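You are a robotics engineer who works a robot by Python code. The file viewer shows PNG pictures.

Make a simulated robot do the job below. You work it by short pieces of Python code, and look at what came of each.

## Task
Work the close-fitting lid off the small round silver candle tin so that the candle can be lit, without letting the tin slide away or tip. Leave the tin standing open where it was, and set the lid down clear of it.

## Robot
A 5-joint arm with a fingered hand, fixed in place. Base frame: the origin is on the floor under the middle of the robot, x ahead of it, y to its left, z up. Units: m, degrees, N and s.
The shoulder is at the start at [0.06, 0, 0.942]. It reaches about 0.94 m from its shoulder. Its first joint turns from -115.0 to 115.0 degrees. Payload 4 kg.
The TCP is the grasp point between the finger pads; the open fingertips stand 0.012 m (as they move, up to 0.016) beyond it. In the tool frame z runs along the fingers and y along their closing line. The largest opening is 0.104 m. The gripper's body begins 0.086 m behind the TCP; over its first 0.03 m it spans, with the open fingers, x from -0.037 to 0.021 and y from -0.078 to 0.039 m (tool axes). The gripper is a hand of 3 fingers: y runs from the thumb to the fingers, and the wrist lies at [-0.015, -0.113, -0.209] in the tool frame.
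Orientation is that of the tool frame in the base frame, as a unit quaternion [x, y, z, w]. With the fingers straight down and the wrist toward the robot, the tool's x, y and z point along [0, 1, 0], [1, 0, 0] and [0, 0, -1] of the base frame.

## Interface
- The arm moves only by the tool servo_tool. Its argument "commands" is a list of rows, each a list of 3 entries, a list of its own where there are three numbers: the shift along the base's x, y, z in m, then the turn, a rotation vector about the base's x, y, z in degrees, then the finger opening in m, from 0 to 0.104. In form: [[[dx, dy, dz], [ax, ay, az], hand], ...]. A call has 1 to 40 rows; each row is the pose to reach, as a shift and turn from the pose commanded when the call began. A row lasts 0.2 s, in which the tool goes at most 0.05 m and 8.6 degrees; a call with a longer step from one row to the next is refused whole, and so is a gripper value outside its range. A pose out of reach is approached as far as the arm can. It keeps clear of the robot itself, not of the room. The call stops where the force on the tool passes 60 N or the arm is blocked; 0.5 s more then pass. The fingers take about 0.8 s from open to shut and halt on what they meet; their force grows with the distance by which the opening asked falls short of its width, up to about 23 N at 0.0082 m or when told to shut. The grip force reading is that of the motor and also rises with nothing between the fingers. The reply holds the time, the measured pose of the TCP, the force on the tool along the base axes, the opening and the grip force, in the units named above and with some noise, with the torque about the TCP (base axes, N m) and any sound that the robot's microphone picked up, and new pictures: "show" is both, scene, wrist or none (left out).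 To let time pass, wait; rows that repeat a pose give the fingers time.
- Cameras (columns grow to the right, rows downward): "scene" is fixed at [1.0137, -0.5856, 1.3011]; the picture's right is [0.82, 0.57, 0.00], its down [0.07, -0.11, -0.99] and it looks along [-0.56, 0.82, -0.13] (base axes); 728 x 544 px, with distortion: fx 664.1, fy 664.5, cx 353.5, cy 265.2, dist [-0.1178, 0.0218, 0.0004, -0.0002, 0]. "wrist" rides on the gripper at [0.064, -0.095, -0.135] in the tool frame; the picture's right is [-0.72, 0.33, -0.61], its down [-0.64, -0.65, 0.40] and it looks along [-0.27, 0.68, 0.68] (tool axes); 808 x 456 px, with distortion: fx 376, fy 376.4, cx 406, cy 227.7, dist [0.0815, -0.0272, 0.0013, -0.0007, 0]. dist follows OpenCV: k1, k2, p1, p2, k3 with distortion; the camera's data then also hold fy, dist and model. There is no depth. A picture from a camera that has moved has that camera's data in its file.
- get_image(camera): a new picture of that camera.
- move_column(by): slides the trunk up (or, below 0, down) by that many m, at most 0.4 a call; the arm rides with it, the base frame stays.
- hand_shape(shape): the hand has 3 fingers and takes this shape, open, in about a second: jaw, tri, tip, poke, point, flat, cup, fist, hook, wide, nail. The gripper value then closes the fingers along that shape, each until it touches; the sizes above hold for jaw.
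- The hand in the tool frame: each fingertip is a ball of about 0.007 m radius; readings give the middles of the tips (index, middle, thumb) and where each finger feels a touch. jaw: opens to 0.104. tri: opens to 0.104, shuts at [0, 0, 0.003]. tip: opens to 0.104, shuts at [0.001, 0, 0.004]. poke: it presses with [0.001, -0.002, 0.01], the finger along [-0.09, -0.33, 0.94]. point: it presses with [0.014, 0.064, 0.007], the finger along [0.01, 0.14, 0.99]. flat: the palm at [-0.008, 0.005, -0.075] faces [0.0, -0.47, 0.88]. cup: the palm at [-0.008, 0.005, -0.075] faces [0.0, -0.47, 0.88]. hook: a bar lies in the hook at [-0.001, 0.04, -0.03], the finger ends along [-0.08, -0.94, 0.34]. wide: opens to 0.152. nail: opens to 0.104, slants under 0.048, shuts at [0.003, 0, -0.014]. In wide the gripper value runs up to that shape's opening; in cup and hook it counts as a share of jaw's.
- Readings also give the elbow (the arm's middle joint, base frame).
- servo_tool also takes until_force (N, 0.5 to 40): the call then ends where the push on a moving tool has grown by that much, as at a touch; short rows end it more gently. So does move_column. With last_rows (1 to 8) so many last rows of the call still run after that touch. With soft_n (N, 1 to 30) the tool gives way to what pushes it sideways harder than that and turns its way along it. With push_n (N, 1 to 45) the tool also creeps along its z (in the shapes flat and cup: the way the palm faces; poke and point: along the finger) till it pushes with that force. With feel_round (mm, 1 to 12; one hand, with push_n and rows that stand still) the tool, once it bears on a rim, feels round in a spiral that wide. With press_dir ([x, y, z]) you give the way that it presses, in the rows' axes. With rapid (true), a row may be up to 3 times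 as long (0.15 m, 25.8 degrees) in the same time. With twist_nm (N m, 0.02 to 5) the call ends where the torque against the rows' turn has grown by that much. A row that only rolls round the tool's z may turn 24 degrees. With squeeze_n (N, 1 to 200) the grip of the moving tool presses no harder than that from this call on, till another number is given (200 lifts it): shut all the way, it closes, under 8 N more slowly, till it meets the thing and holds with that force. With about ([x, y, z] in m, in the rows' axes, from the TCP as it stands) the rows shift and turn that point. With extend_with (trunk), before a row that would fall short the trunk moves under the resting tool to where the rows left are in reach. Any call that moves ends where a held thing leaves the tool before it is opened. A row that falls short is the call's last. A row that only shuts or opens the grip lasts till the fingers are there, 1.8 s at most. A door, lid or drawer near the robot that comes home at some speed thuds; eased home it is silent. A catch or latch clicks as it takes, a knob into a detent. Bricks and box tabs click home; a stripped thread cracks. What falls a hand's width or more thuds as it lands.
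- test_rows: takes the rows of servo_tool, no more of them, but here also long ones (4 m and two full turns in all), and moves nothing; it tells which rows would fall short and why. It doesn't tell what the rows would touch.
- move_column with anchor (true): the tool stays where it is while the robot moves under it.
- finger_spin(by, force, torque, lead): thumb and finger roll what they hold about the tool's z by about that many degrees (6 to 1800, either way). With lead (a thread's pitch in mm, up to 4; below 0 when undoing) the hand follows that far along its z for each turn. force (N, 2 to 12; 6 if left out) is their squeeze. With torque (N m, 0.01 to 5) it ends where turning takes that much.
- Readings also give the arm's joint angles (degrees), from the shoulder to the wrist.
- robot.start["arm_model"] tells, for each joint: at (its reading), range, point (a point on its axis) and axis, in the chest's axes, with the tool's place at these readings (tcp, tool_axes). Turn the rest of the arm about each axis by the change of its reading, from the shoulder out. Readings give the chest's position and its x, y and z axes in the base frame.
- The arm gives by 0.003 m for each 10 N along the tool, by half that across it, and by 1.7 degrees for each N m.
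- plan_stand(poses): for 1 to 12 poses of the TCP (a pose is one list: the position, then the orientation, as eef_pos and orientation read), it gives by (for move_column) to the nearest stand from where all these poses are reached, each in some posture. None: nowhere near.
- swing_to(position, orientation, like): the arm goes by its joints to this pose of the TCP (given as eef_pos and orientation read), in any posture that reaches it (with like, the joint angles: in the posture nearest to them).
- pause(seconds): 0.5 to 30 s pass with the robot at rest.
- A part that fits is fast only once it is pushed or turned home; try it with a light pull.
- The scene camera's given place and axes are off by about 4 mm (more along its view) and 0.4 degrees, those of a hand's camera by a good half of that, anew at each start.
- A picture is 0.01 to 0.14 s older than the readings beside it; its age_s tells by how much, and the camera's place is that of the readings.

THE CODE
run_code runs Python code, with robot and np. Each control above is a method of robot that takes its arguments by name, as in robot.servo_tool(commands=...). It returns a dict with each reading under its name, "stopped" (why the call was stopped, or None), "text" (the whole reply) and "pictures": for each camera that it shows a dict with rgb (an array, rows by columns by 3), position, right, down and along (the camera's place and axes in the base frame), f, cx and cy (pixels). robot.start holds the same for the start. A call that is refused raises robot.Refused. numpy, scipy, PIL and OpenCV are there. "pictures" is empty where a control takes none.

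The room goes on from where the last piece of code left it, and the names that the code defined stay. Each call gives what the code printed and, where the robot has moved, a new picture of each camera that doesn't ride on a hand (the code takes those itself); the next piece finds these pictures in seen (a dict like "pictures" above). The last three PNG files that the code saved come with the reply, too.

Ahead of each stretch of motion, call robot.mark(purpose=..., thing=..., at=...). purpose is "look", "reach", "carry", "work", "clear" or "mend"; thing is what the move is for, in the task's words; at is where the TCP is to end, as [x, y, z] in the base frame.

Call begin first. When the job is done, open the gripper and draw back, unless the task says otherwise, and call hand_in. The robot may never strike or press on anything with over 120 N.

Request:
begin()

```text
The code runs in /workdir/runs/start0.
t: 0.0
eef_pos: [0.2771, 0.1688, 1.3412]
orientation: [0.465, 0.885, 0.001, -0.002]
force: [0.9, 0.5, 0.2]
moment: [-0.02, -0.01, -0.02]
finger_gap: 0.1035
gripper_force: 0.1
shape: jaw
fingertips: [[0.006, 0.0579, 0.0038], [-0.0111, 0.0589, 0.0038], [-0.0001, -0.0594, 0.0022]]
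joint angles: [-34.7, -17.8, 0.0, 63.7, 0.0, 97.0, 0.3]
elbow: [0.0016, -0.0405, 1.2742]
trunk travel left (down, up): [-0.455, 0.535]
chest position: [-0.0, 0.0006, 0.9419]
chest axes: [[1.0, 0.0, 0.0], [0.0, 1.0, -0.0001], [0.0, 0.0001, 1.0]]
at 0 s; pictures: scene
```

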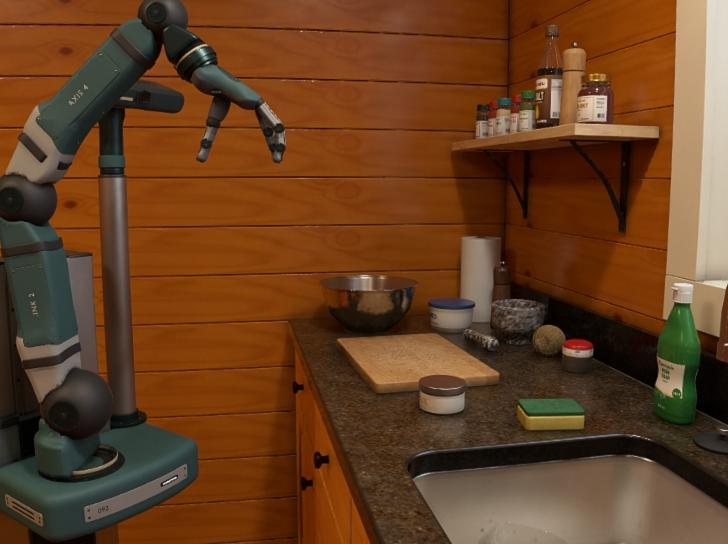

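```python
import numpy as np, json
from PIL import Image
s=robot.start
for k,v in s.items():
    if k!='pictures': print(k, v)
for c,p in s['pictures'].items():
    print(c,{k:v for k,v in p.items() if k!='rgb'})
r=robot.get_image(camera='scene')
p=r['pictures']['scene']
im=Image.fromarray(p['rgb']); im.save('scene0.png')
im.crop((380,330,620,460)).resize((1440,780),Image.LANCZOS).save('crop0.png')
r=robot.get_image(camera='wrist')
w=r['pictures']['wrist']
print({k:v for k,v in w.items() if k!='rgb'})
Image.fromarray(w['rgb']).save('wrist0.png')
```

```text
stopped None
text t: 0.0
eef_pos: [0.2771, 0.1688, 1.3412]
orientation: [0.465, 0.885, 0.001, -0.002]
force: [0.9, 0.5, 0.2]
moment: [-0.02, -0.01, -0.02]
finger_gap: 0.1035
gripper_force: 0.1
shape: jaw
fingertips: [[0.006, 0.0579, 0.0038], [-0.0111, 0.0589, 0.0038], [-0.0001, -0.0594, 0.0022]]
joint angles: [-34.7, -17.8, 0.0, 63.7, 0.0, 97.0, 0.3]
elbow: [0.0016, -0.0405, 1.2742]
trunk travel left (down, up): [-0.455, 0.535]
chest position: [-0.0, 0.0006, 0.9419]
chest axes: [[1.0, 0.0, 0.0], [0.0, 1.0, -0.0001], [0.0, 0.0001, 1.0]]
t 0.0
eef_pos [0.2771, 0.1688, 1.3412]
orientation [0.465, 0.885, 0.001, -0.002]
force [0.9, 0.5, 0.2]
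moment [-0.02, -0.01, -0.02]
finger_gap 0.1035
gripper_force 0.1
shape jaw
fingertips [[0.006, 0.0579, 0.0038], [-0.0111, 0.0589, 0.0038], [-0.0001, -0.0594, 0.0022]]
joint angles [-34.7, -17.8, 0.0, 63.7, 0.0, 97.0, 0.3]
elbow [0.0016, -0.0405, 1.2742]
trunk travel left (down, up) [-0.455, 0.535]
chest position [-0.0, 0.0006, 0.9419]
chest axes [[1.0, 0.0, 0.0], [0.0, 1.0, -0.0001], [0.0, 0.0001, 1.0]]
arm_model {'at': [-34.69, -17.76, 0.0, 63.75, 0.0, 97.01, 0.26], 'range': [[-112.0, 112.0], [-18.0, 155.0], [0.0, 0.0], [2.0, 147.0], [0.0, 0.0], [-115.0, 115.0], [-172.0, 172.0]], 'point': [[0.06, -0.0001, -0.0999], [0.06, -0.0001, 0.0001], [0.0345, -0.0178, 0.097], [0.0042, -0.0388, 0.3347], [0.0499, -0.0071, 0.4404], [0.1925, 0.0916, 0.608], [0.2271, 0.1155, 0.5521]], 'axis': [[0.0, 0.0001, -1.0], [-0.5691, 0.8222, 0.0001], [0.0, 0.0, 0.0], [-0.5691, 0.8222, 0.0001], [0.0, 0.0, 0.0], [-0.5691, 0.8222, 0.0001], [0.4949, 0.3426, -0.7986]], 'slides': [False, False, False, False, False, False, False], 'tcp': [0.2772, 0.1688, 0.3988], 'tool_axes': [[-0.5662, 0.8243, 0.0028], [0.8243, 0.5662, 0.0001], [-0.0015, 0.0024, -1.0]]}
scene {'position': array([ 1.0137, -0.5856,  1.3011]), 'right': array([0.8243, 0.5662, 0.    ]), 'down': array([ 0.075 , -0.1091, -0.9912]), 'along': array([-0.5612,  0.817 , -0.1324]), 'f': 664.1, 'cx': 353.5, 'cy': 265.2, 'fy': 664.5, 'dist': array([-0.1178,  0.0218,  0.0004, -0.0002,  0.    ]), 'model': 'radial', 'age_s': 0.048}
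wrist {'position': array([0.163 , 0.1676, 1.476 ]), 'right': array([ 0.6771, -0.4088,  0.6119]), 'down': array([-0.1756, -0.8972, -0.4051]), 'along': array([ 0.7147,  0.1669, -0.6793]), 'f': 376.0, 'cx': 406.0, 'cy': 227.7, 'fy': 376.4, 'dist': array([ 0.0815, -0.0272,  0.0013, -0.0007,  0.    ]), 'model': 'radial', 'age_s': 0.042}
{'position': array([0.163 , 0.1676, 1.476 ]), 'right': array([ 0.6771, -0.4088,  0.6119]), 'down': array([-0.1756, -0.8972, -0.4051]), 'along': array([ 0.7147,  0.1669, -0.6793]), 'f': 376.0, 'cx': 406.0, 'cy': 227.7, 'fy': 376.4, 'dist': array([ 0.0815, -0.0272,  0.0013, -0.0007,  0.    ]), 'model': 'radial', 'age_s': 0.042}
at 0 s; pictures: scene0.png, crop0.png, wrist0.png
```

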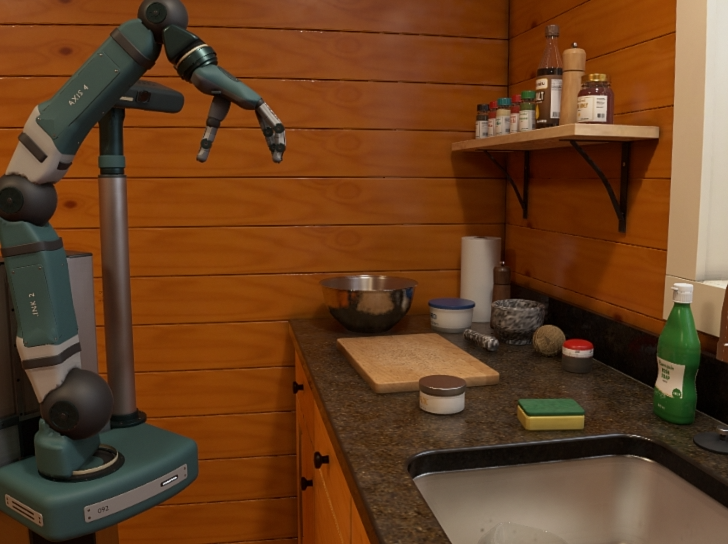

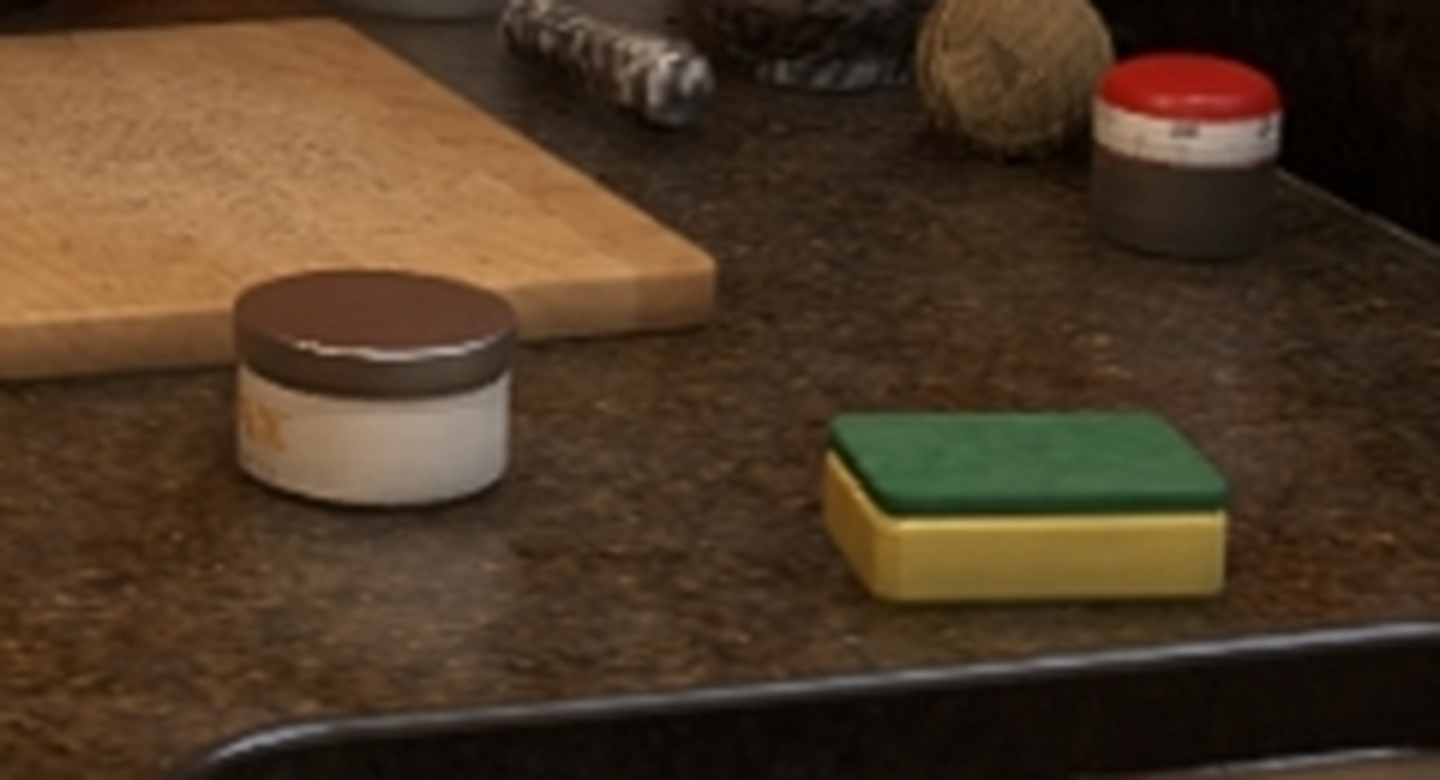

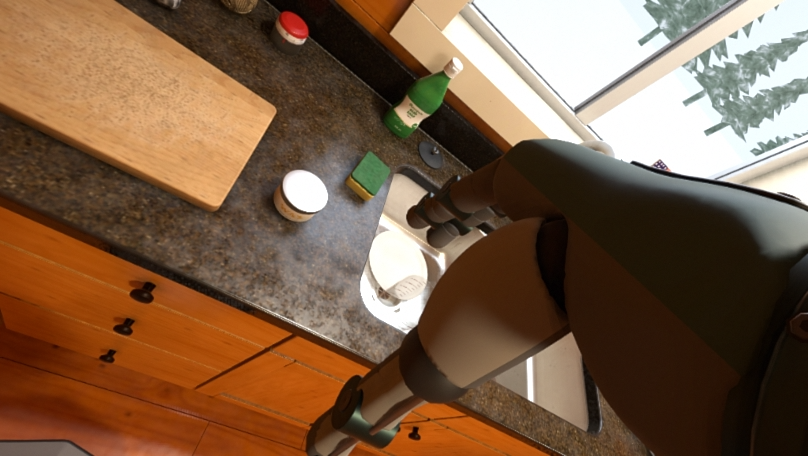

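```python
import cv2
def K(p): return np.array([[p['f'],0,p['cx']],[0,p['fy'],p['cy']],[0,0,1.]])
def Rm(p): return np.array([p['right'],p['down'],p['along']])
def ray(p,uv):
    n=cv2.undistortPoints(np.array([[uv]],float),K(p),np.array(p['dist'],float))[0,0]
    d=Rm(p).T@np.array([n[0],n[1],1.]); return np.array(p['position']),d/np.linalg.norm(d)
def proj(p,X):
    X=np.atleast_2d(X).astype(float); c=(Rm(p)@(X-p['position']).T).T
    return cv2.projectPoints(c,np.zeros(3),np.zeros(3),K(p),np.array(p['dist'],float))[0][:,0]
def tri(obs):
    A=np.zeros((3,3));b=np.zeros(3)
    for p,uv in obs:
        o,d=ray(p,uv);M=np.eye(3)-np.outer(d,d);A+=M;b+=M@o
    X=np.linalg.solve(A,b)
    return X,[np.round(proj(p,X)[0]-uv,1) for p,uv in obs]
def onz(p,uv,z):
    o,d=ray(p,uv); return o+d*(z-o[2])/d[2]
def zoom(p,box,k,name):
    Image.fromarray(p['rgb']).crop(box).resize(((box[2]-box[0])*k,(box[3]-box[1])*k),Image.BICUBIC).save(name)
sc0=p;w0=w
zoom(sc0,(405,360,485,425),14,'a.png')
zoom(w0,(260,155,345,235),12,'b.png')
print(tri([(sc0,(442.3,382.3)),(w0,(305,191))]))
print(tri([(sc0,(577.8,343.5)),(w0,(292,25))]))
print(tri([(sc0,(682.5,286)),(w0,(456,63))]))
```

```text
(array([0.52027508, 0.40279134, 0.95355792]), [array([ 0.5, -0.4]), array([-0.4,  0.5])])
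(array([0.64694799, 0.77322286, 0.95969202]), [array([ 0.1, -0.1]), array([-0. ,  0.1])])
(array([0.87016151, 0.57018358, 1.13173063]), [array([ 0.8, -1.6]), array([-1.1,  1.1])])
at 0 s; pictures: a.png, b.png
```

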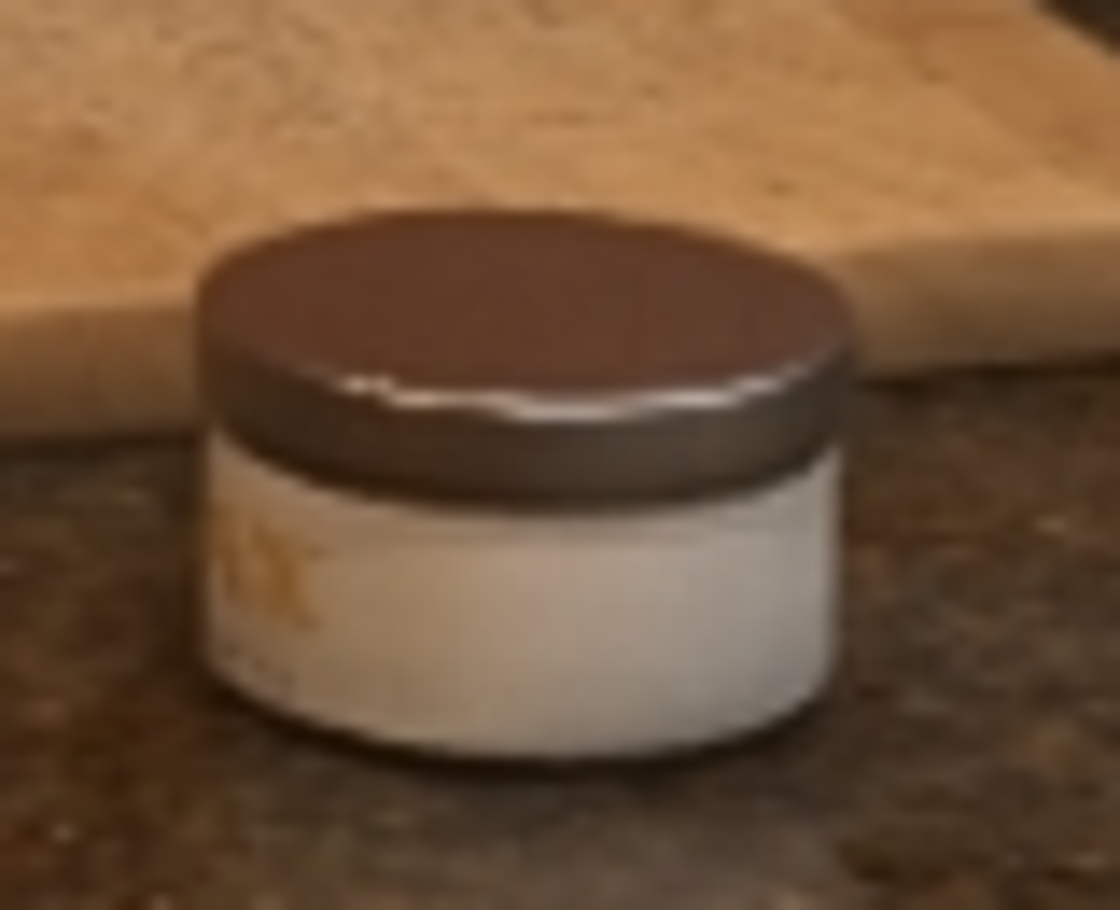

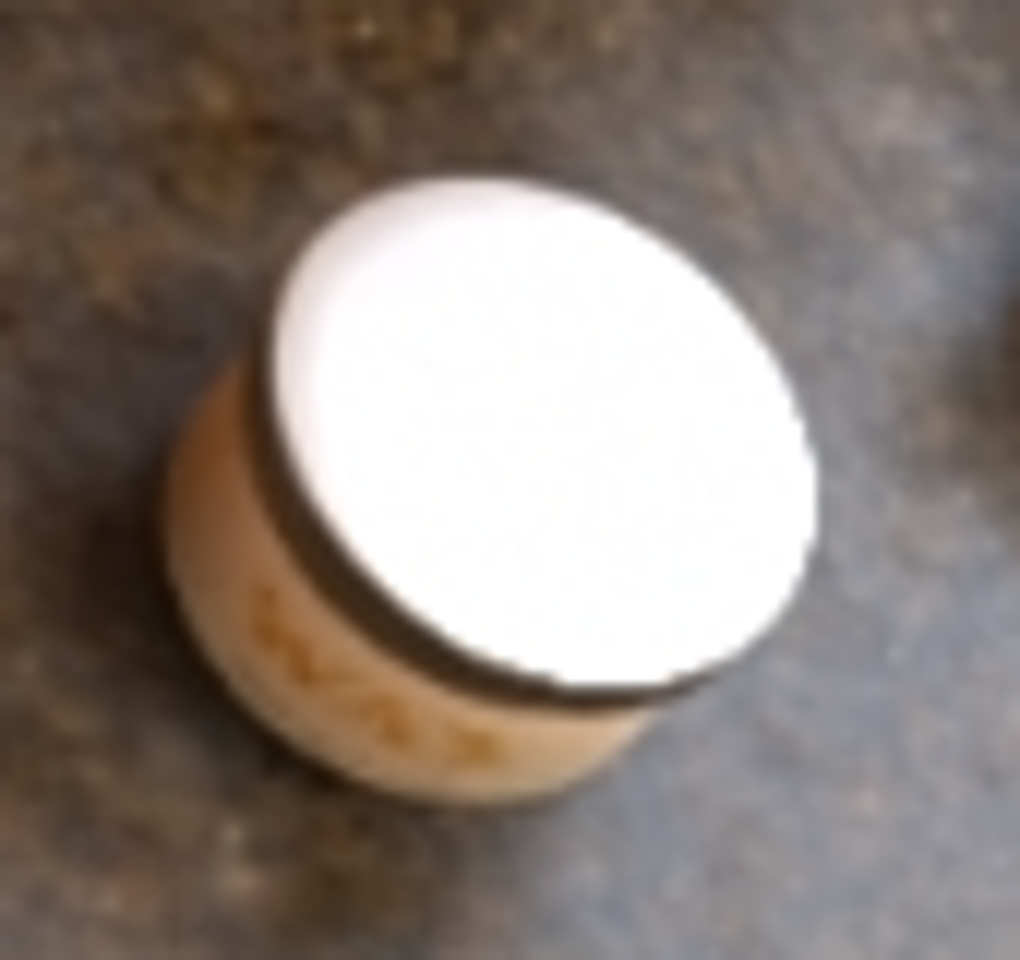

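```python
from scipy.optimize import least_squares
from scipy.spatial.transform import Rotation as Rot
def circ(c,r,z,n=720):
    a=np.linspace(0,2*np.pi,n,endpoint=False); return np.c_[c[0]+r*np.cos(a),c[1]+r*np.sin(a),np.full(n,z)]
def dcurve(p,C,pts):
    uv=proj(p,C); out=[]
    for q in pts:
        i=np.argmin(np.linalg.norm(uv-q,axis=1)); t=uv[(i+1)%len(uv)]-uv[i-1]; t/=np.linalg.norm(t)
        out.append(t[0]*(q-uv[i])[1]-t[1]*(q-uv[i])[0])
    return np.array(out)
def S(pts,o,k): return np.array(pts,float)/k+np.array(o)-0.5
top_s=S([(197,305),(260,245),(370,212),(500,205),(650,222),(780,265),(858,330),(780,385),(560,415),(350,385)],(405,360),14)
sk_s=S([(250,455),(380,497),(540,516),(700,503),(800,470)],(405,360),14)
bot_s=S([(240,700),(370,750),(540,768),(700,750),(800,705)],(405,360),14)
top_w=S([(272,350),(320,230),(470,175),(620,205),(740,305),(818,480),(770,620),(620,688),(450,645),(330,525)],(260,155),12)
sk_w=S([(255,480),(330,595),(450,685),(580,714)],(260,155),12)
bot_w=S([(163,520),(200,640),(320,760),(470,806),(580,775)],(260,155),12)
def res(x):
    cx,cy,zt,R,zs,zb,rb=x;c=(cx,cy)
    return np.r_[dcurve(sc0,circ(c,R,zt),top_s),dcurve(sc0,circ(c,R,zs),sk_s),dcurve(sc0,circ(c,rb,zb),bot_s),dcurve(w0,circ(c,R,zt),top_w),dcurve(w0,circ(c,R,zs),sk_w),dcurve(w0,circ(c,rb,zb),bot_w)]
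f=least_squares(res,[.52,.403,.954,.04,.941,.91,.039],x_scale=1e-3,diff_step=1e-4)
print(f.x.round(4),np.std(f.fun))
zc=f.x[5]
# top-down map
def ortho(p,z,x0=.3,x1=.95,y0=.0,y1=.8,s=1200):
    xs=np.arange(x1,x0,-1/s);ys=np.arange(y1,y0,-1/s)
    X,Y=np.meshgrid(xs,ys,indexing='ij')
    uv=proj(p,np.c_[X.ravel(),Y.ravel(),np.full(X.size,z)]).reshape(*X.shape,2).astype(np.float32)
    im=cv2.remap(p['rgb'],uv[...,0],uv[...,1],cv2.INTER_CUBIC)
    for x in np.arange(x0,x1,.1):
        cv2.line(im,(0,int((x1-x)*s)),(im.shape[1],int((x1-x)*s)),(0,255,255),1);cv2.putText(im,'x%.1f'%x,(2,int((x1-x)*s)-3),0,.5,(0,255,255))
    for y in np.arange(y0,y1,.1):
        cv2.line(im,(int((y1-y)*s),0),(int((y1-y)*s),im.shape[0]),(0,255,255),1);cv2.putText(im,'y%.1f'%y,(int((y1-y)*s)-40,14),0,.5,(0,255,255))
    return im
Image.fromarray(ortho(w0,zc)).save('a.png');Image.fromarray(ortho(sc0,zc)).save('b.png')
zoom(sc0,(180,60,300,175),8,'c.png')
```

```text
[0.5215 0.4038 0.955  0.0406 0.9427 0.9094 0.0378] 0.7868157500986692
at 0 s; pictures: a.png, b.png, c.png
```

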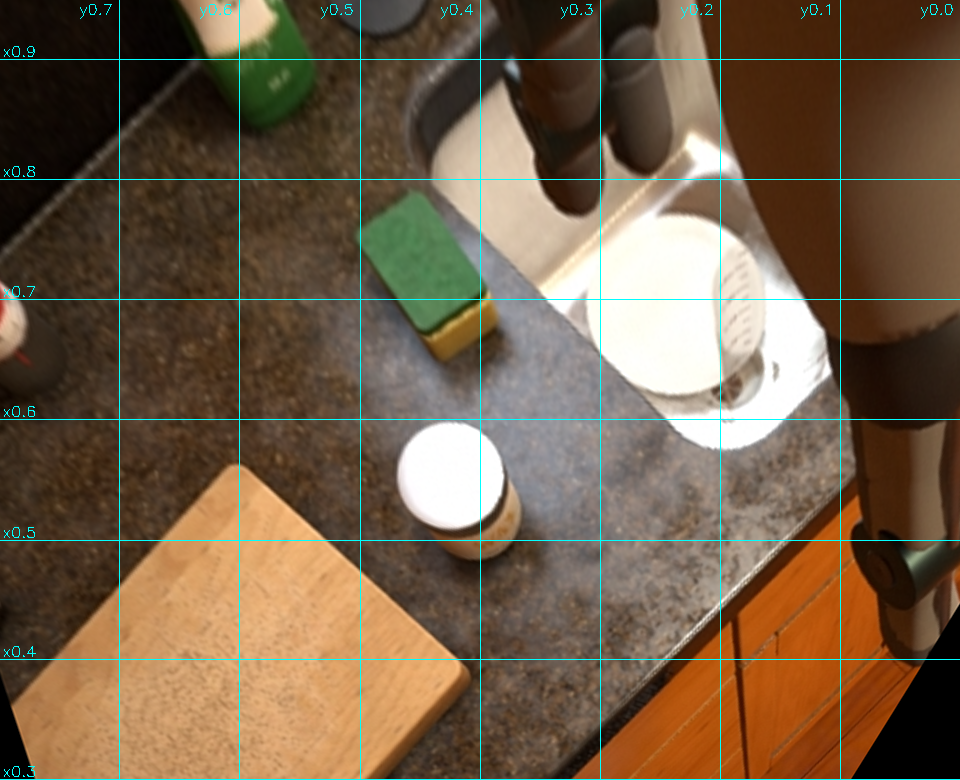

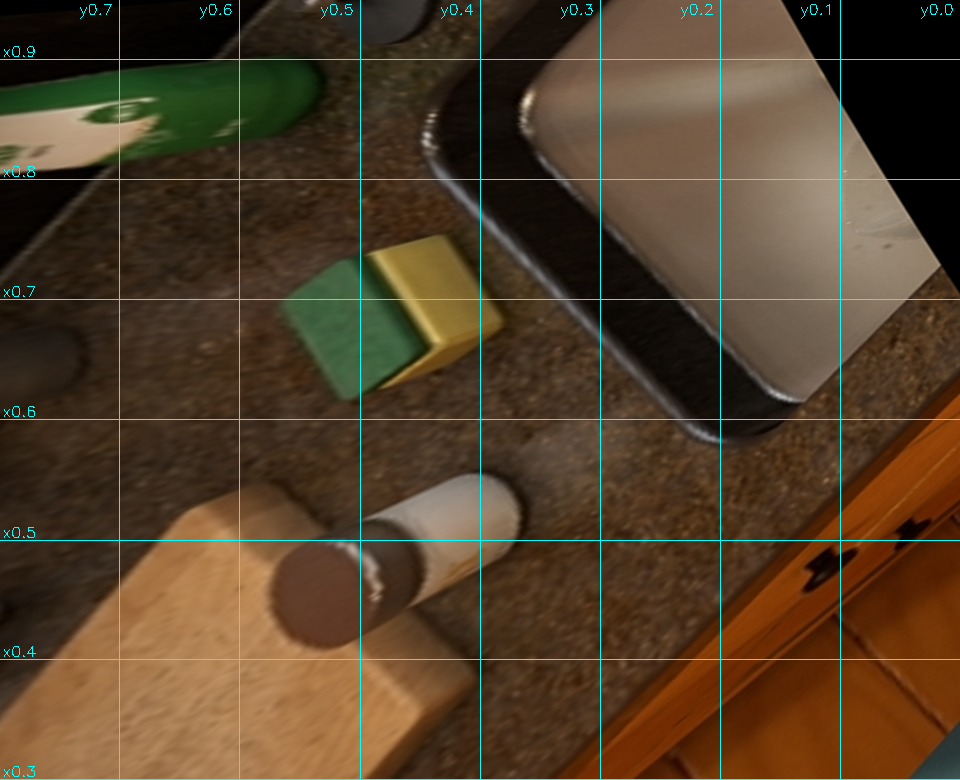

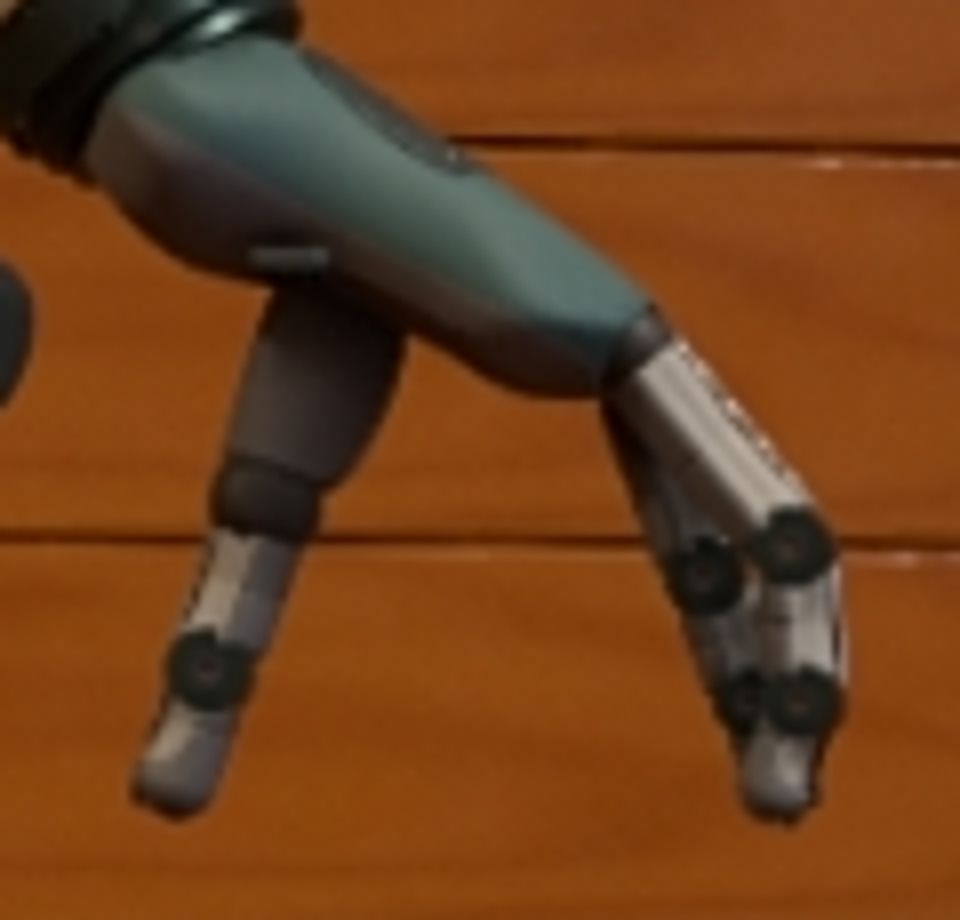

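```python
def yaw_for(P):
    dx,dy=P[0]-0.06,P[1]-0.0005; return np.arctan2(dy,dx)-np.arcsin(0.015/np.hypot(dx,dy))
def Rdown(P):
    a=yaw_for(P); y=np.array([np.cos(a),np.sin(a),0]); z=np.array([0,0,-1.]); return Rot.from_matrix(np.c_[np.cross(y,z),y,z])
cmdP=np.array(s['eef_pos']); cmdR=Rot.from_quat(s['orientation'])
def rows_for(Ps,Rs,gs):
    return [[(np.array(P)-cmdP).tolist(),np.degrees((R*cmdR.inv()).as_rotvec()).tolist(),float(g)] for P,R,g in zip(Ps,Rs,gs)]
def go(Ps,Rs=None,g=0.104,**kw):
    global cmdP,cmdR,last
    if Rs is None: Rs=[Rdown(P) for P in Ps]
    gs=g if hasattr(g,'__len__') else [g]*len(Ps)
    r=robot.servo_tool(commands=rows_for(Ps,Rs,gs),**kw); last=r
    if r['stopped']: cmdP=np.array(r['eef_pos']); cmdR=Rot.from_quat(r['orientation'])
    else: cmdP=np.array(Ps[-1],float); cmdR=Rs[-1]
    print(r['text']); return r
def ease(n): t=np.arange(1,n+1)/n; return t*t*(3-2*t)
def bez(pts,ts):
    out=[]
    for t in ts:
        q=[np.array(a,float) for a in pts]
        while len(q)>1: q=[a*(1-t)+b*t for a,b in zip(q,q[1:])]
        out.append(q[0])
    return out
tin=np.array([0.5215,0.4038,0.955])
goal=tin+[0,0,0.045]
Ps=bez([cmdP,[0.42,0.305,1.24],goal+[0,0,0.11],goal],ease(18))
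print(np.max(np.linalg.norm(np.diff([cmdP]+Ps,axis=0),axis=1)))
t=robot.test_rows(commands=rows_for(Ps,[Rdown(P) for P in Ps],[.104]*len(Ps))); print(t['text'])
```

```text
0.04473428530797894
every row is in reach
fingertips at the last pose, as now bent (base frame): [[0.562, 0.446, 0.996], [0.574, 0.433, 0.995], [0.476, 0.366, 0.997]]
at 0 s; pictures: scene
```

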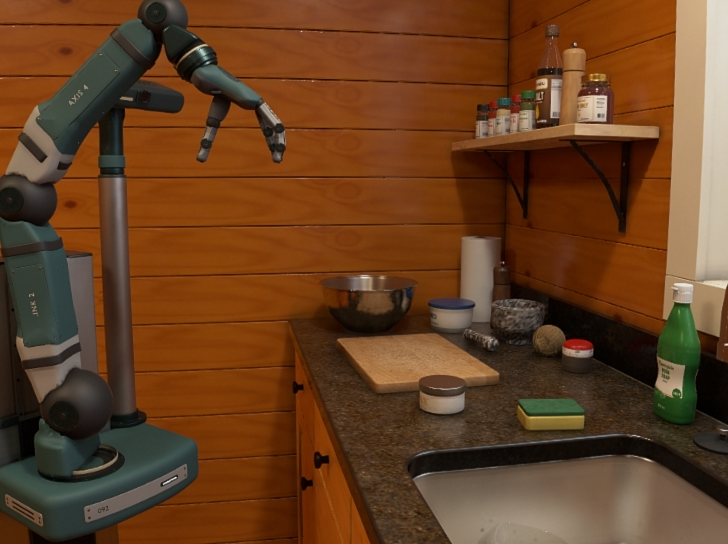

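```python
robot.mark(purpose='reach',thing='lid of the candle tin',at=goal.tolist())
r=go(Ps)
w1=robot.get_image(camera='wrist')['pictures']['wrist']
sc1=robot.get_image(camera='scene')['pictures']['scene']
def overlay(p,curves,box,k,name):
    im=np.array(Image.fromarray(p['rgb']).crop(box).resize(((box[2]-box[0])*k,(box[3]-box[1])*k),Image.BICUBIC))
    for C in curves:
        for u in (proj(p,C)+0.5-box[:2])*k: cv2.circle(im,(int(u[0]),int(u[1])),1,(0,255,0),-1)
    Image.fromarray(im).save(name)
def tips(r): return np.array(r['eef_pos'])+Rot.from_quat(r['orientation']).apply(r['fingertips'])
x=f.x;cs=[circ(x,x[3],x[2],90),circ(x,x[3],x[4],90),circ(x,x[6],x[5],90),tips(r)]
Image.fromarray(w1['rgb']).save('c.png')
overlay(w1,cs,(250,130,490,350),5,'a.png');overlay(sc1,cs,(385,300,505,425),8,'b.png')
```

```text
t: 3.9
eef_pos: [0.5225, 0.4039, 0.9994]
orientation: [0.427, 0.904, 0.003, -0.001]
force: [-0.4, -0.1, -0.5]
moment: [-0.01, 0.0, 0.04]
finger_gap: 0.1037
gripper_force: 0.0
shape: jaw
fingertips: [[0.006, 0.0579, 0.0038], [-0.0111, 0.0589, 0.0038], [-0.0001, -0.0594, 0.0022]]
joint angles: [-39.8, 18.8, 0.0, 84.2, 0.0, 39.8, 0.3]
elbow: [0.1718, 0.0938, 1.2515]
joints allow a turn about the tool's z of: [0.0, 0.0]
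trunk travel left (down, up): [-0.455, 0.535]
chest position: [0.0001, 0.0007, 0.9419]
chest axes: [[1.0, 0.0, -0.0001], [0.0, 1.0, -0.0002], [0.0001, 0.0002, 1.0]]
at 4 s; pictures: scene, c.png, a.png, b.png
```

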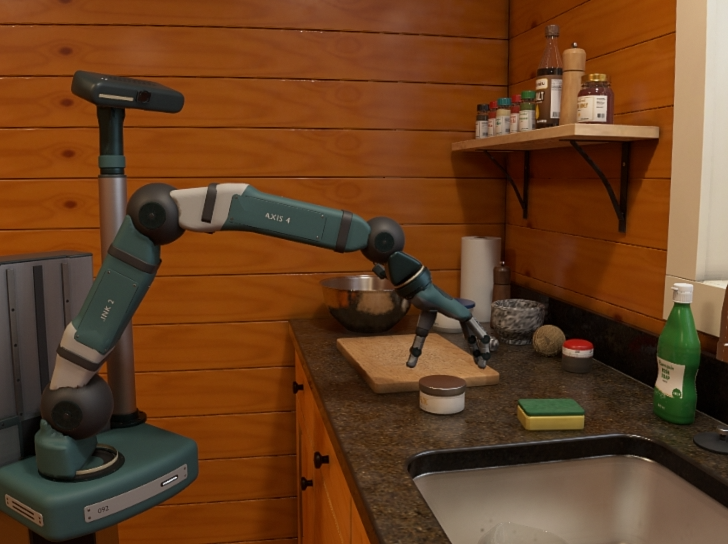

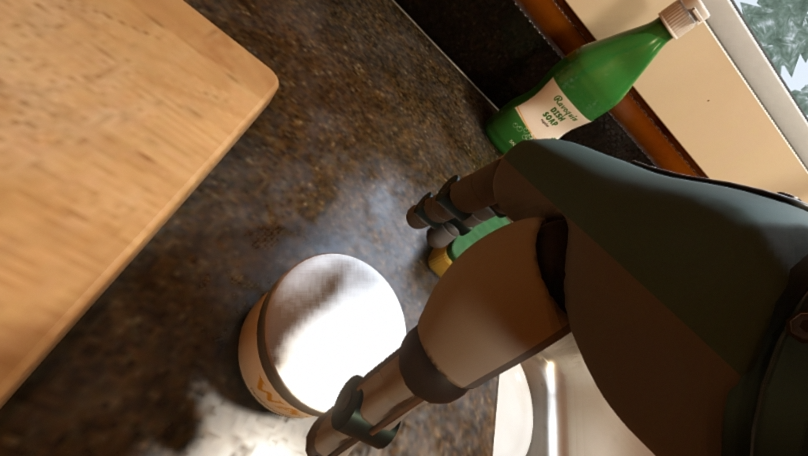

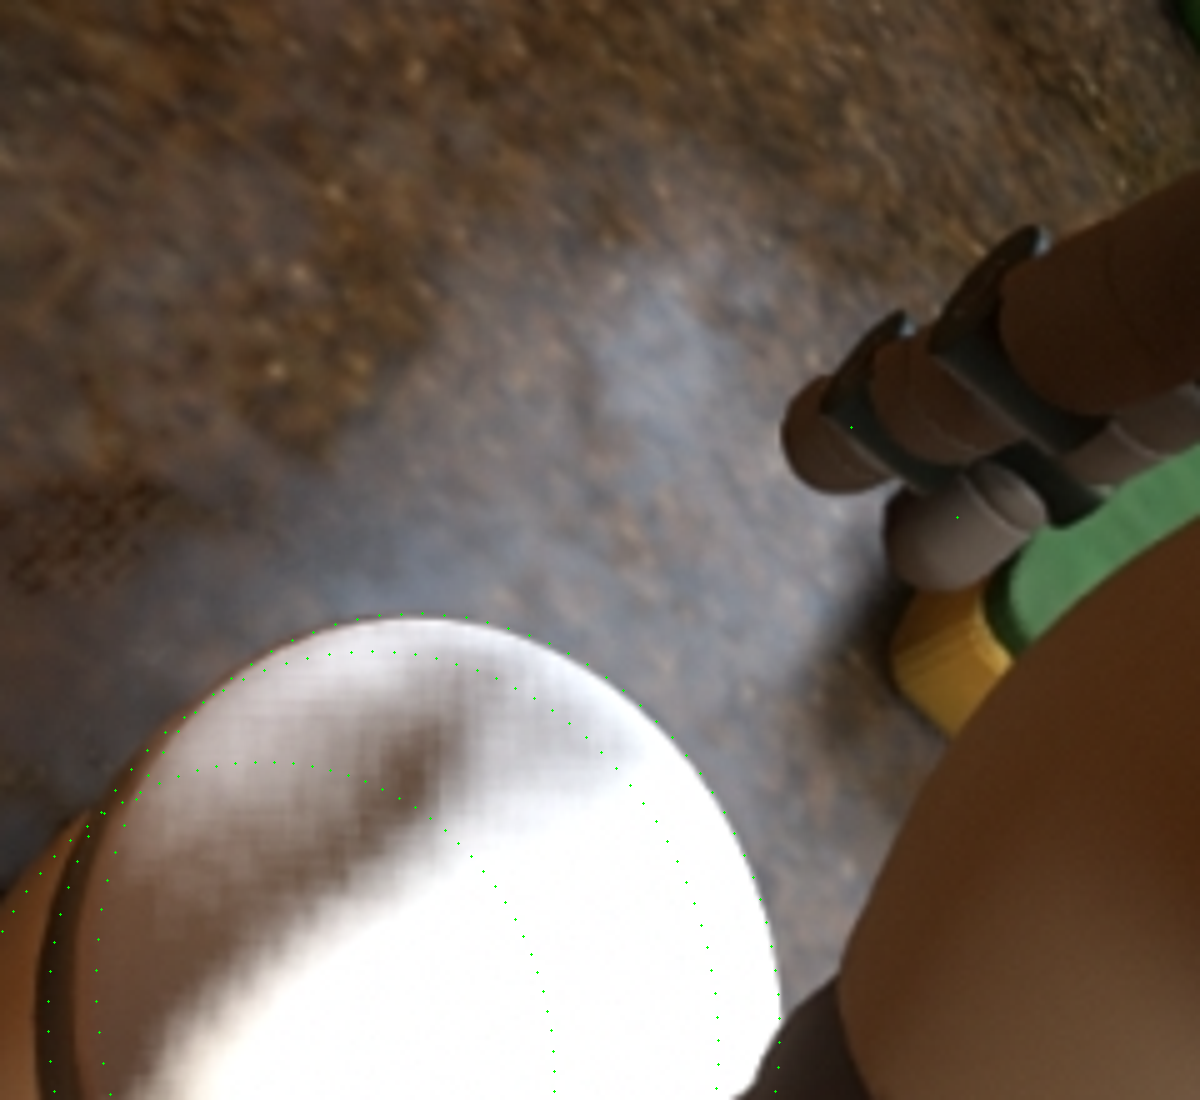

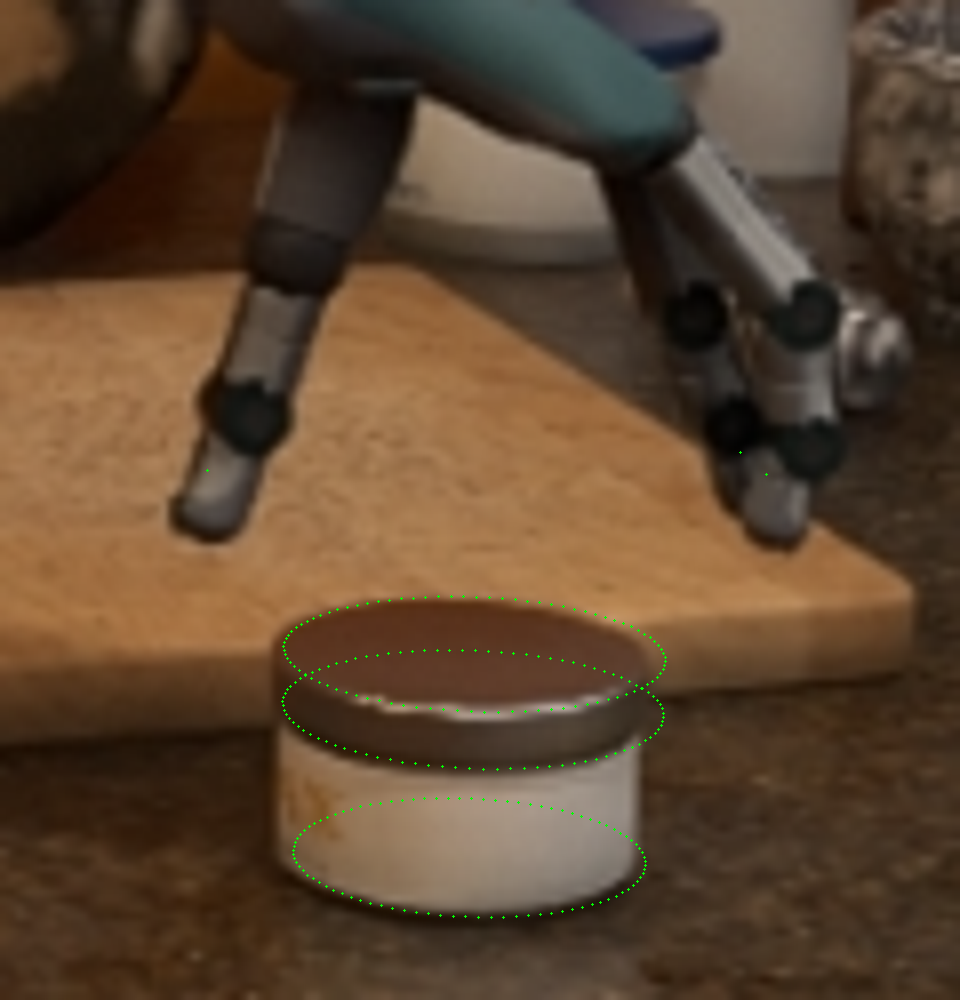

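```python
r1=r
def avg_img(cam,n=4):
    ps=[robot.get_image(camera=cam)['pictures'][cam] for _ in range(n)]
    p=dict(ps[-1]); p['rgb']=np.mean([q['rgb'] for q in ps],axis=0).round().astype(np.uint8)
    for k in ['position','right','down','along']: p[k]=np.mean([q[k] for q in ps],axis=0)
    return p
w1=avg_img('wrist');sc1=avg_img('scene')
zoom(w1,(225,240,425,440),6,'a.png')
zoom(sc1,(395,340,505,420),12,'b.png')
zoom(w1,(385,175,485,275),10,'c.png')
print(proj(sc0,tips(s)),proj(sc1,tips(r1)),proj(w1,tips(r1)))
```

```text
[[275.21246933 153.40051478]
 [274.57543906 153.0637518 ]
 [199.80074162 152.76282395]] [[477.03293224 356.10483444]
 [480.30019956 358.80271894]
 [410.40005813 358.36342792]] [[419.79584919 214.99503602]
 [441.063839   233.06611571]
 [333.08346782 435.99100106]]
at 4 s; pictures: a.png, b.png, c.png
```

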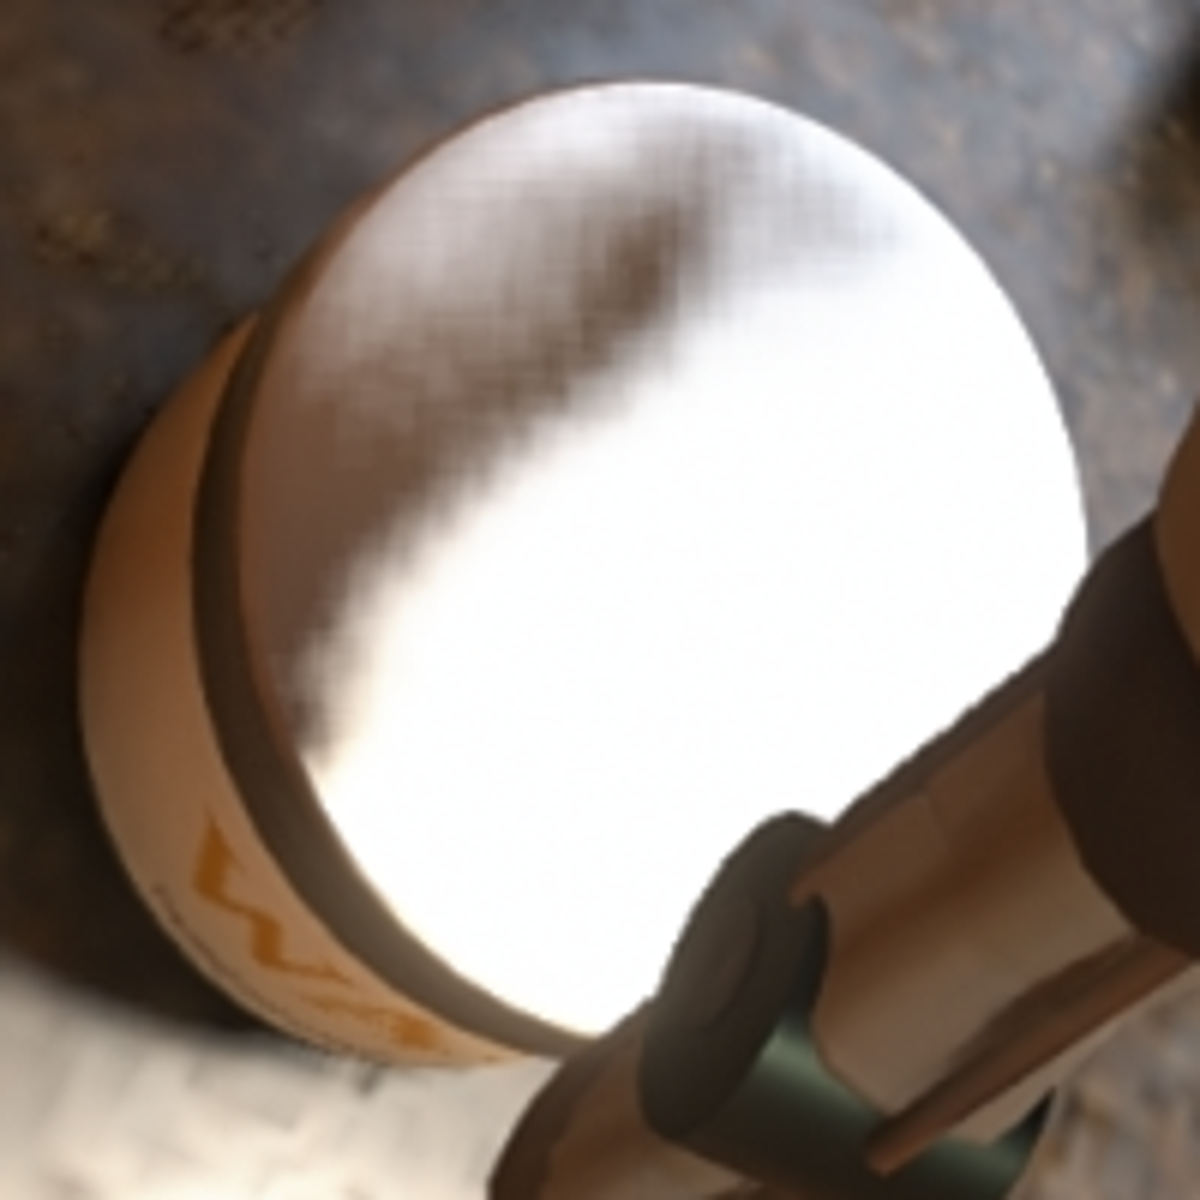

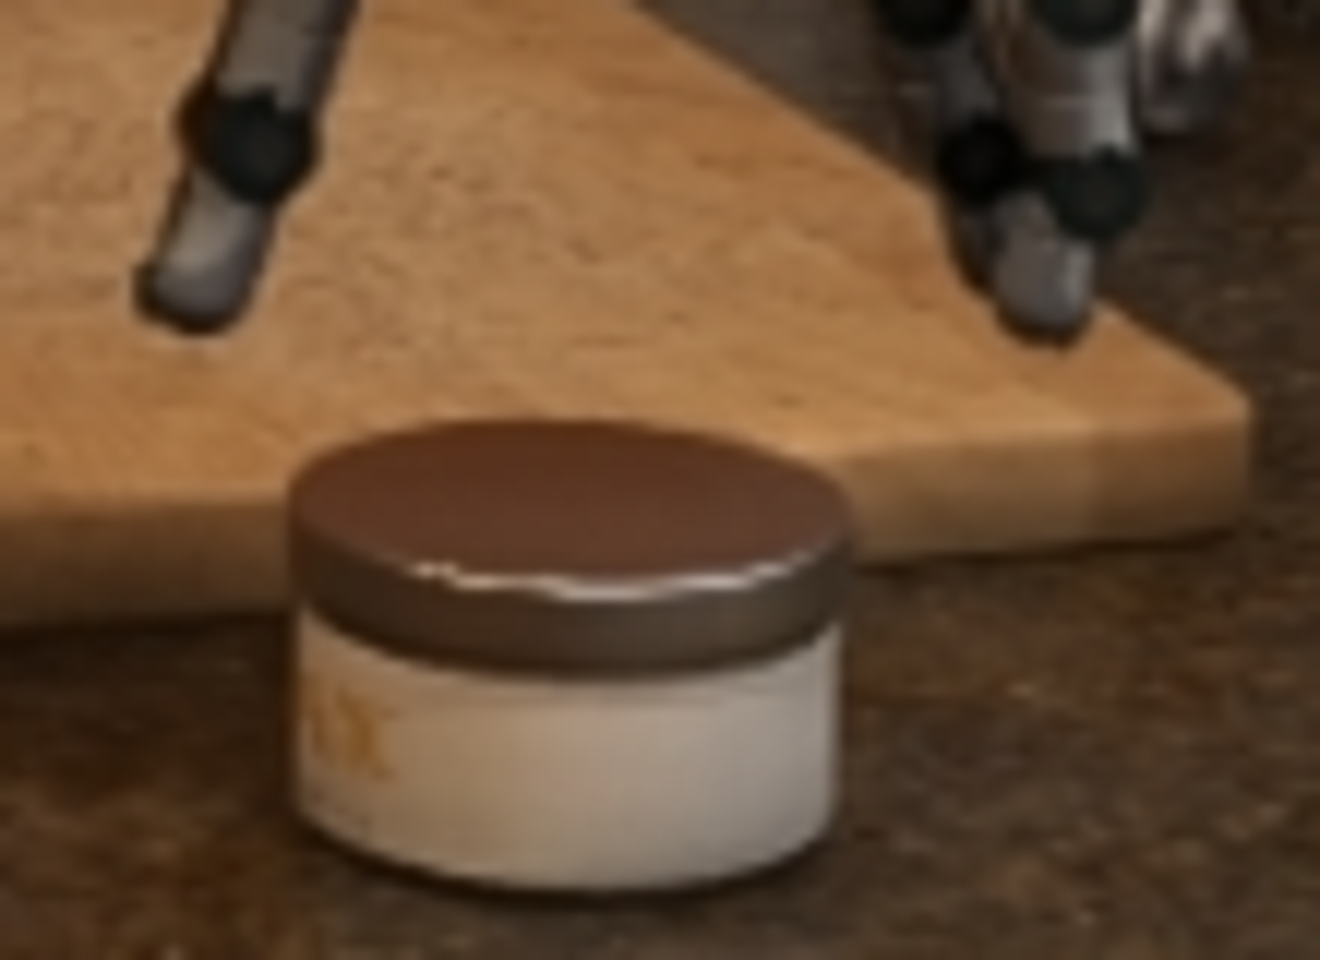

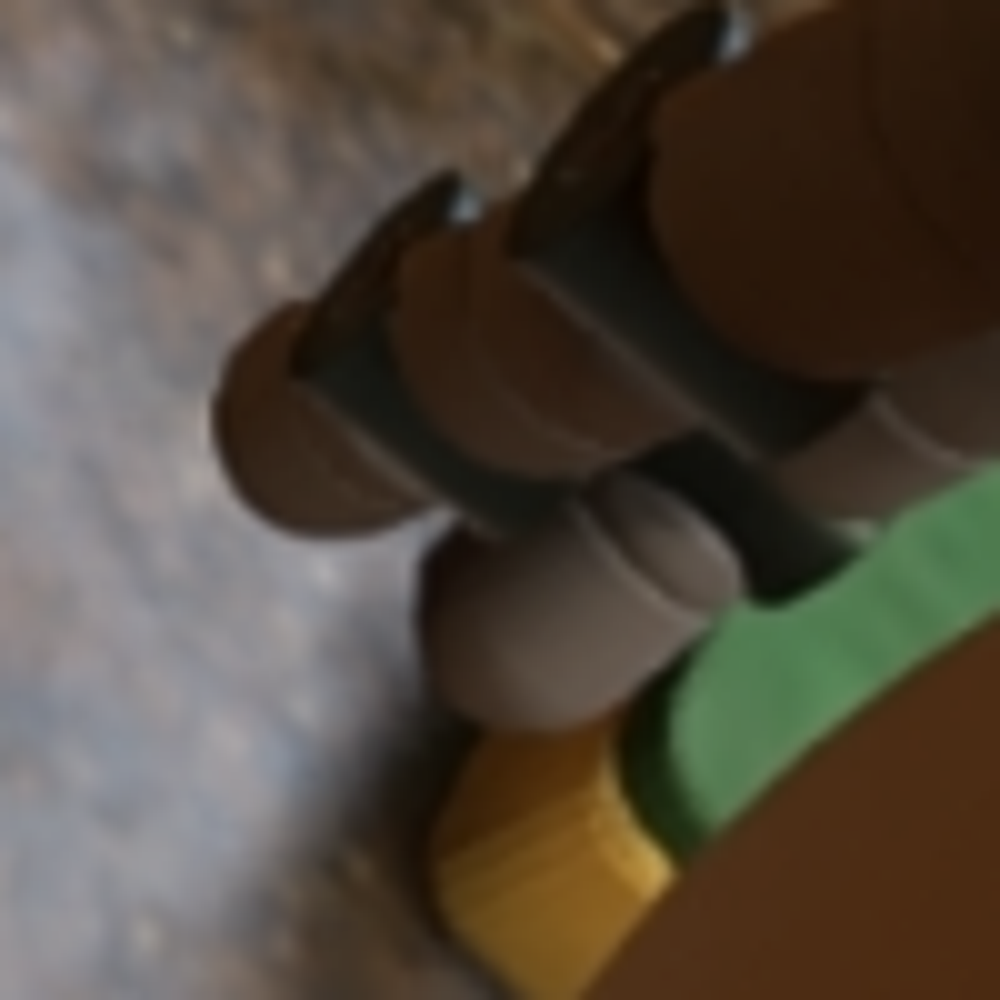

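```python
top_w1=S([(650,80),(780,105),(900,185),(1000,295),(1060,420),(1086,540),(242,500),(255,660),(310,785),(400,915),(500,995),(580,1030),(520,100)],(225,240),6)
sk_w1=S([(215,400),(193,520),(197,660),(235,785),(300,895),(400,992),(500,1043)],(225,240),6)
bot_w1=S([(80,650),(88,760),(130,870),(200,970),(290,1035),(400,1064)],(225,240),6)
top_s1=S([(289,500),(345,450),(440,424),(550,418),(680,433),(790,467),(857,525),(780,575),(600,597),(430,572)],(395,340),12)
sk_s1=S([(340,632),(450,667),(590,682),(720,670),(810,640)],(395,340),12)
bot_s1=S([(335,842),(450,880),(590,893),(720,878),(800,845)],(395,340),12)
def adj(p,e):
    q=dict(p);R=Rm(p);R2=Rot.from_rotvec(e[3:]).as_matrix()@R
    q['position']=np.array(p['position'])+R.T@e[:3];q['right'],q['down'],q['along']=R2;return q
def tipsz(r,dz): return np.array(r['eef_pos'])+Rot.from_quat(r['orientation']).apply(np.array(r['fingertips'])+[0,0,dz])
def res2(x,full=False):
    cx,cy,zt,R,zs,zb,rb=x[:7];c=(cx,cy);es,ew,dz=x[7:13],x[13:19],x[19]
    A0,A1,W0,W1=adj(sc0,es),adj(sc1,es),adj(w0,ew),adj(w1,ew)
    T,Sk,B=circ(c,R,zt-0.0005),circ(c,R,zs),circ(c,rb,zb)
    o=[dcurve(A1,T,top_s1)/.5,dcurve(A1,Sk,sk_s1)/.5,dcurve(A1,B,bot_s1)/.5,
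       dcurve(W0,T,top_w)/.7,dcurve(W0,Sk,sk_w)/.7,dcurve(W0,B,bot_w)/.7,
       dcurve(W1,T,top_w1)/.8,dcurve(W1,Sk,sk_w1)/.8,dcurve(W1,B,bot_w1)/.8,
       (proj(A1,tipsz(r1,dz))[1:]-[[481.6,363.9],[411.2,363.1]]).ravel()/.5,
       (proj(A0,tipsz(s,dz))[1:]-[[276.75,157.9],[201.5,157.6]]).ravel()/.5,
       (proj(W1,tipsz(r1,dz))[:2]-[[417.7,216.5],[438.5,235.7]]).ravel()/1.,
       np.ravel(tri([(A0,(577.8,343.5)),(W0,(292,25))])[1])*0,
       es[:3]/[.003,.003,.006],es[3:]/np.radians(.3),ew[:3]/.002,ew[3:]/np.radians(.2),[dz/.001]]
    return o if full else np.concatenate(o)
x0=np.r_[f.x,np.zeros(13)]
g=least_squares(lambda d:res2(x0+d*1e-3),np.zeros(20),diff_step=None,method='lm')
X=x0+g.x*1e-3
print(X[:7].round(4),X[7:13].round(4),X[13:19].round(4),X[19]);print([np.sqrt(np.mean(np.square(a))).round(2) for a in res2(X,True)])
print(np.sqrt(np.diag(np.linalg.inv(g.jac.T@g.jac)))[:7].round(2))
es,ew=X[7:13],X[13:19]
def tincurves(x=X): return [circ(x,x[3],x[2],90),circ(x,x[3],x[4],90),circ(x,x[6],x[5],90)]
overlay(adj(w1,ew),tincurves()+[tips(r1)],(225,190,465,450),4,'a.png');overlay(adj(sc1,es),tincurves()+[tips(r1)],(395,340,505,420),10,'b.png')
```

```text
[0.5169 0.4026 0.9618 0.0403 0.9494 0.9177 0.0388] [-0.0008 -0.0026 -0.0011 -0.004   0.0013  0.0028] [ 0.0011 -0.0009 -0.002   0.0008  0.0027  0.0014] 0.0008936164377342891
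[np.float64(0.59), np.float64(0.58), np.float64(0.63), np.float64(0.63), np.float64(0.53), np.float64(0.37), np.float64(0.62), np.float64(0.53), np.float64(0.44), np.float64(0.41), np.float64(0.48), np.float64(0.52), np.float64(0.0), np.float64(0.53), np.float64(0.56), np.float64(0.72), np.float64(0.53), np.float64(0.89)]
[0.58 0.49 1.06 0.23 1.09 1.14 0.39]
at 4 s; pictures: a.png, b.png
```

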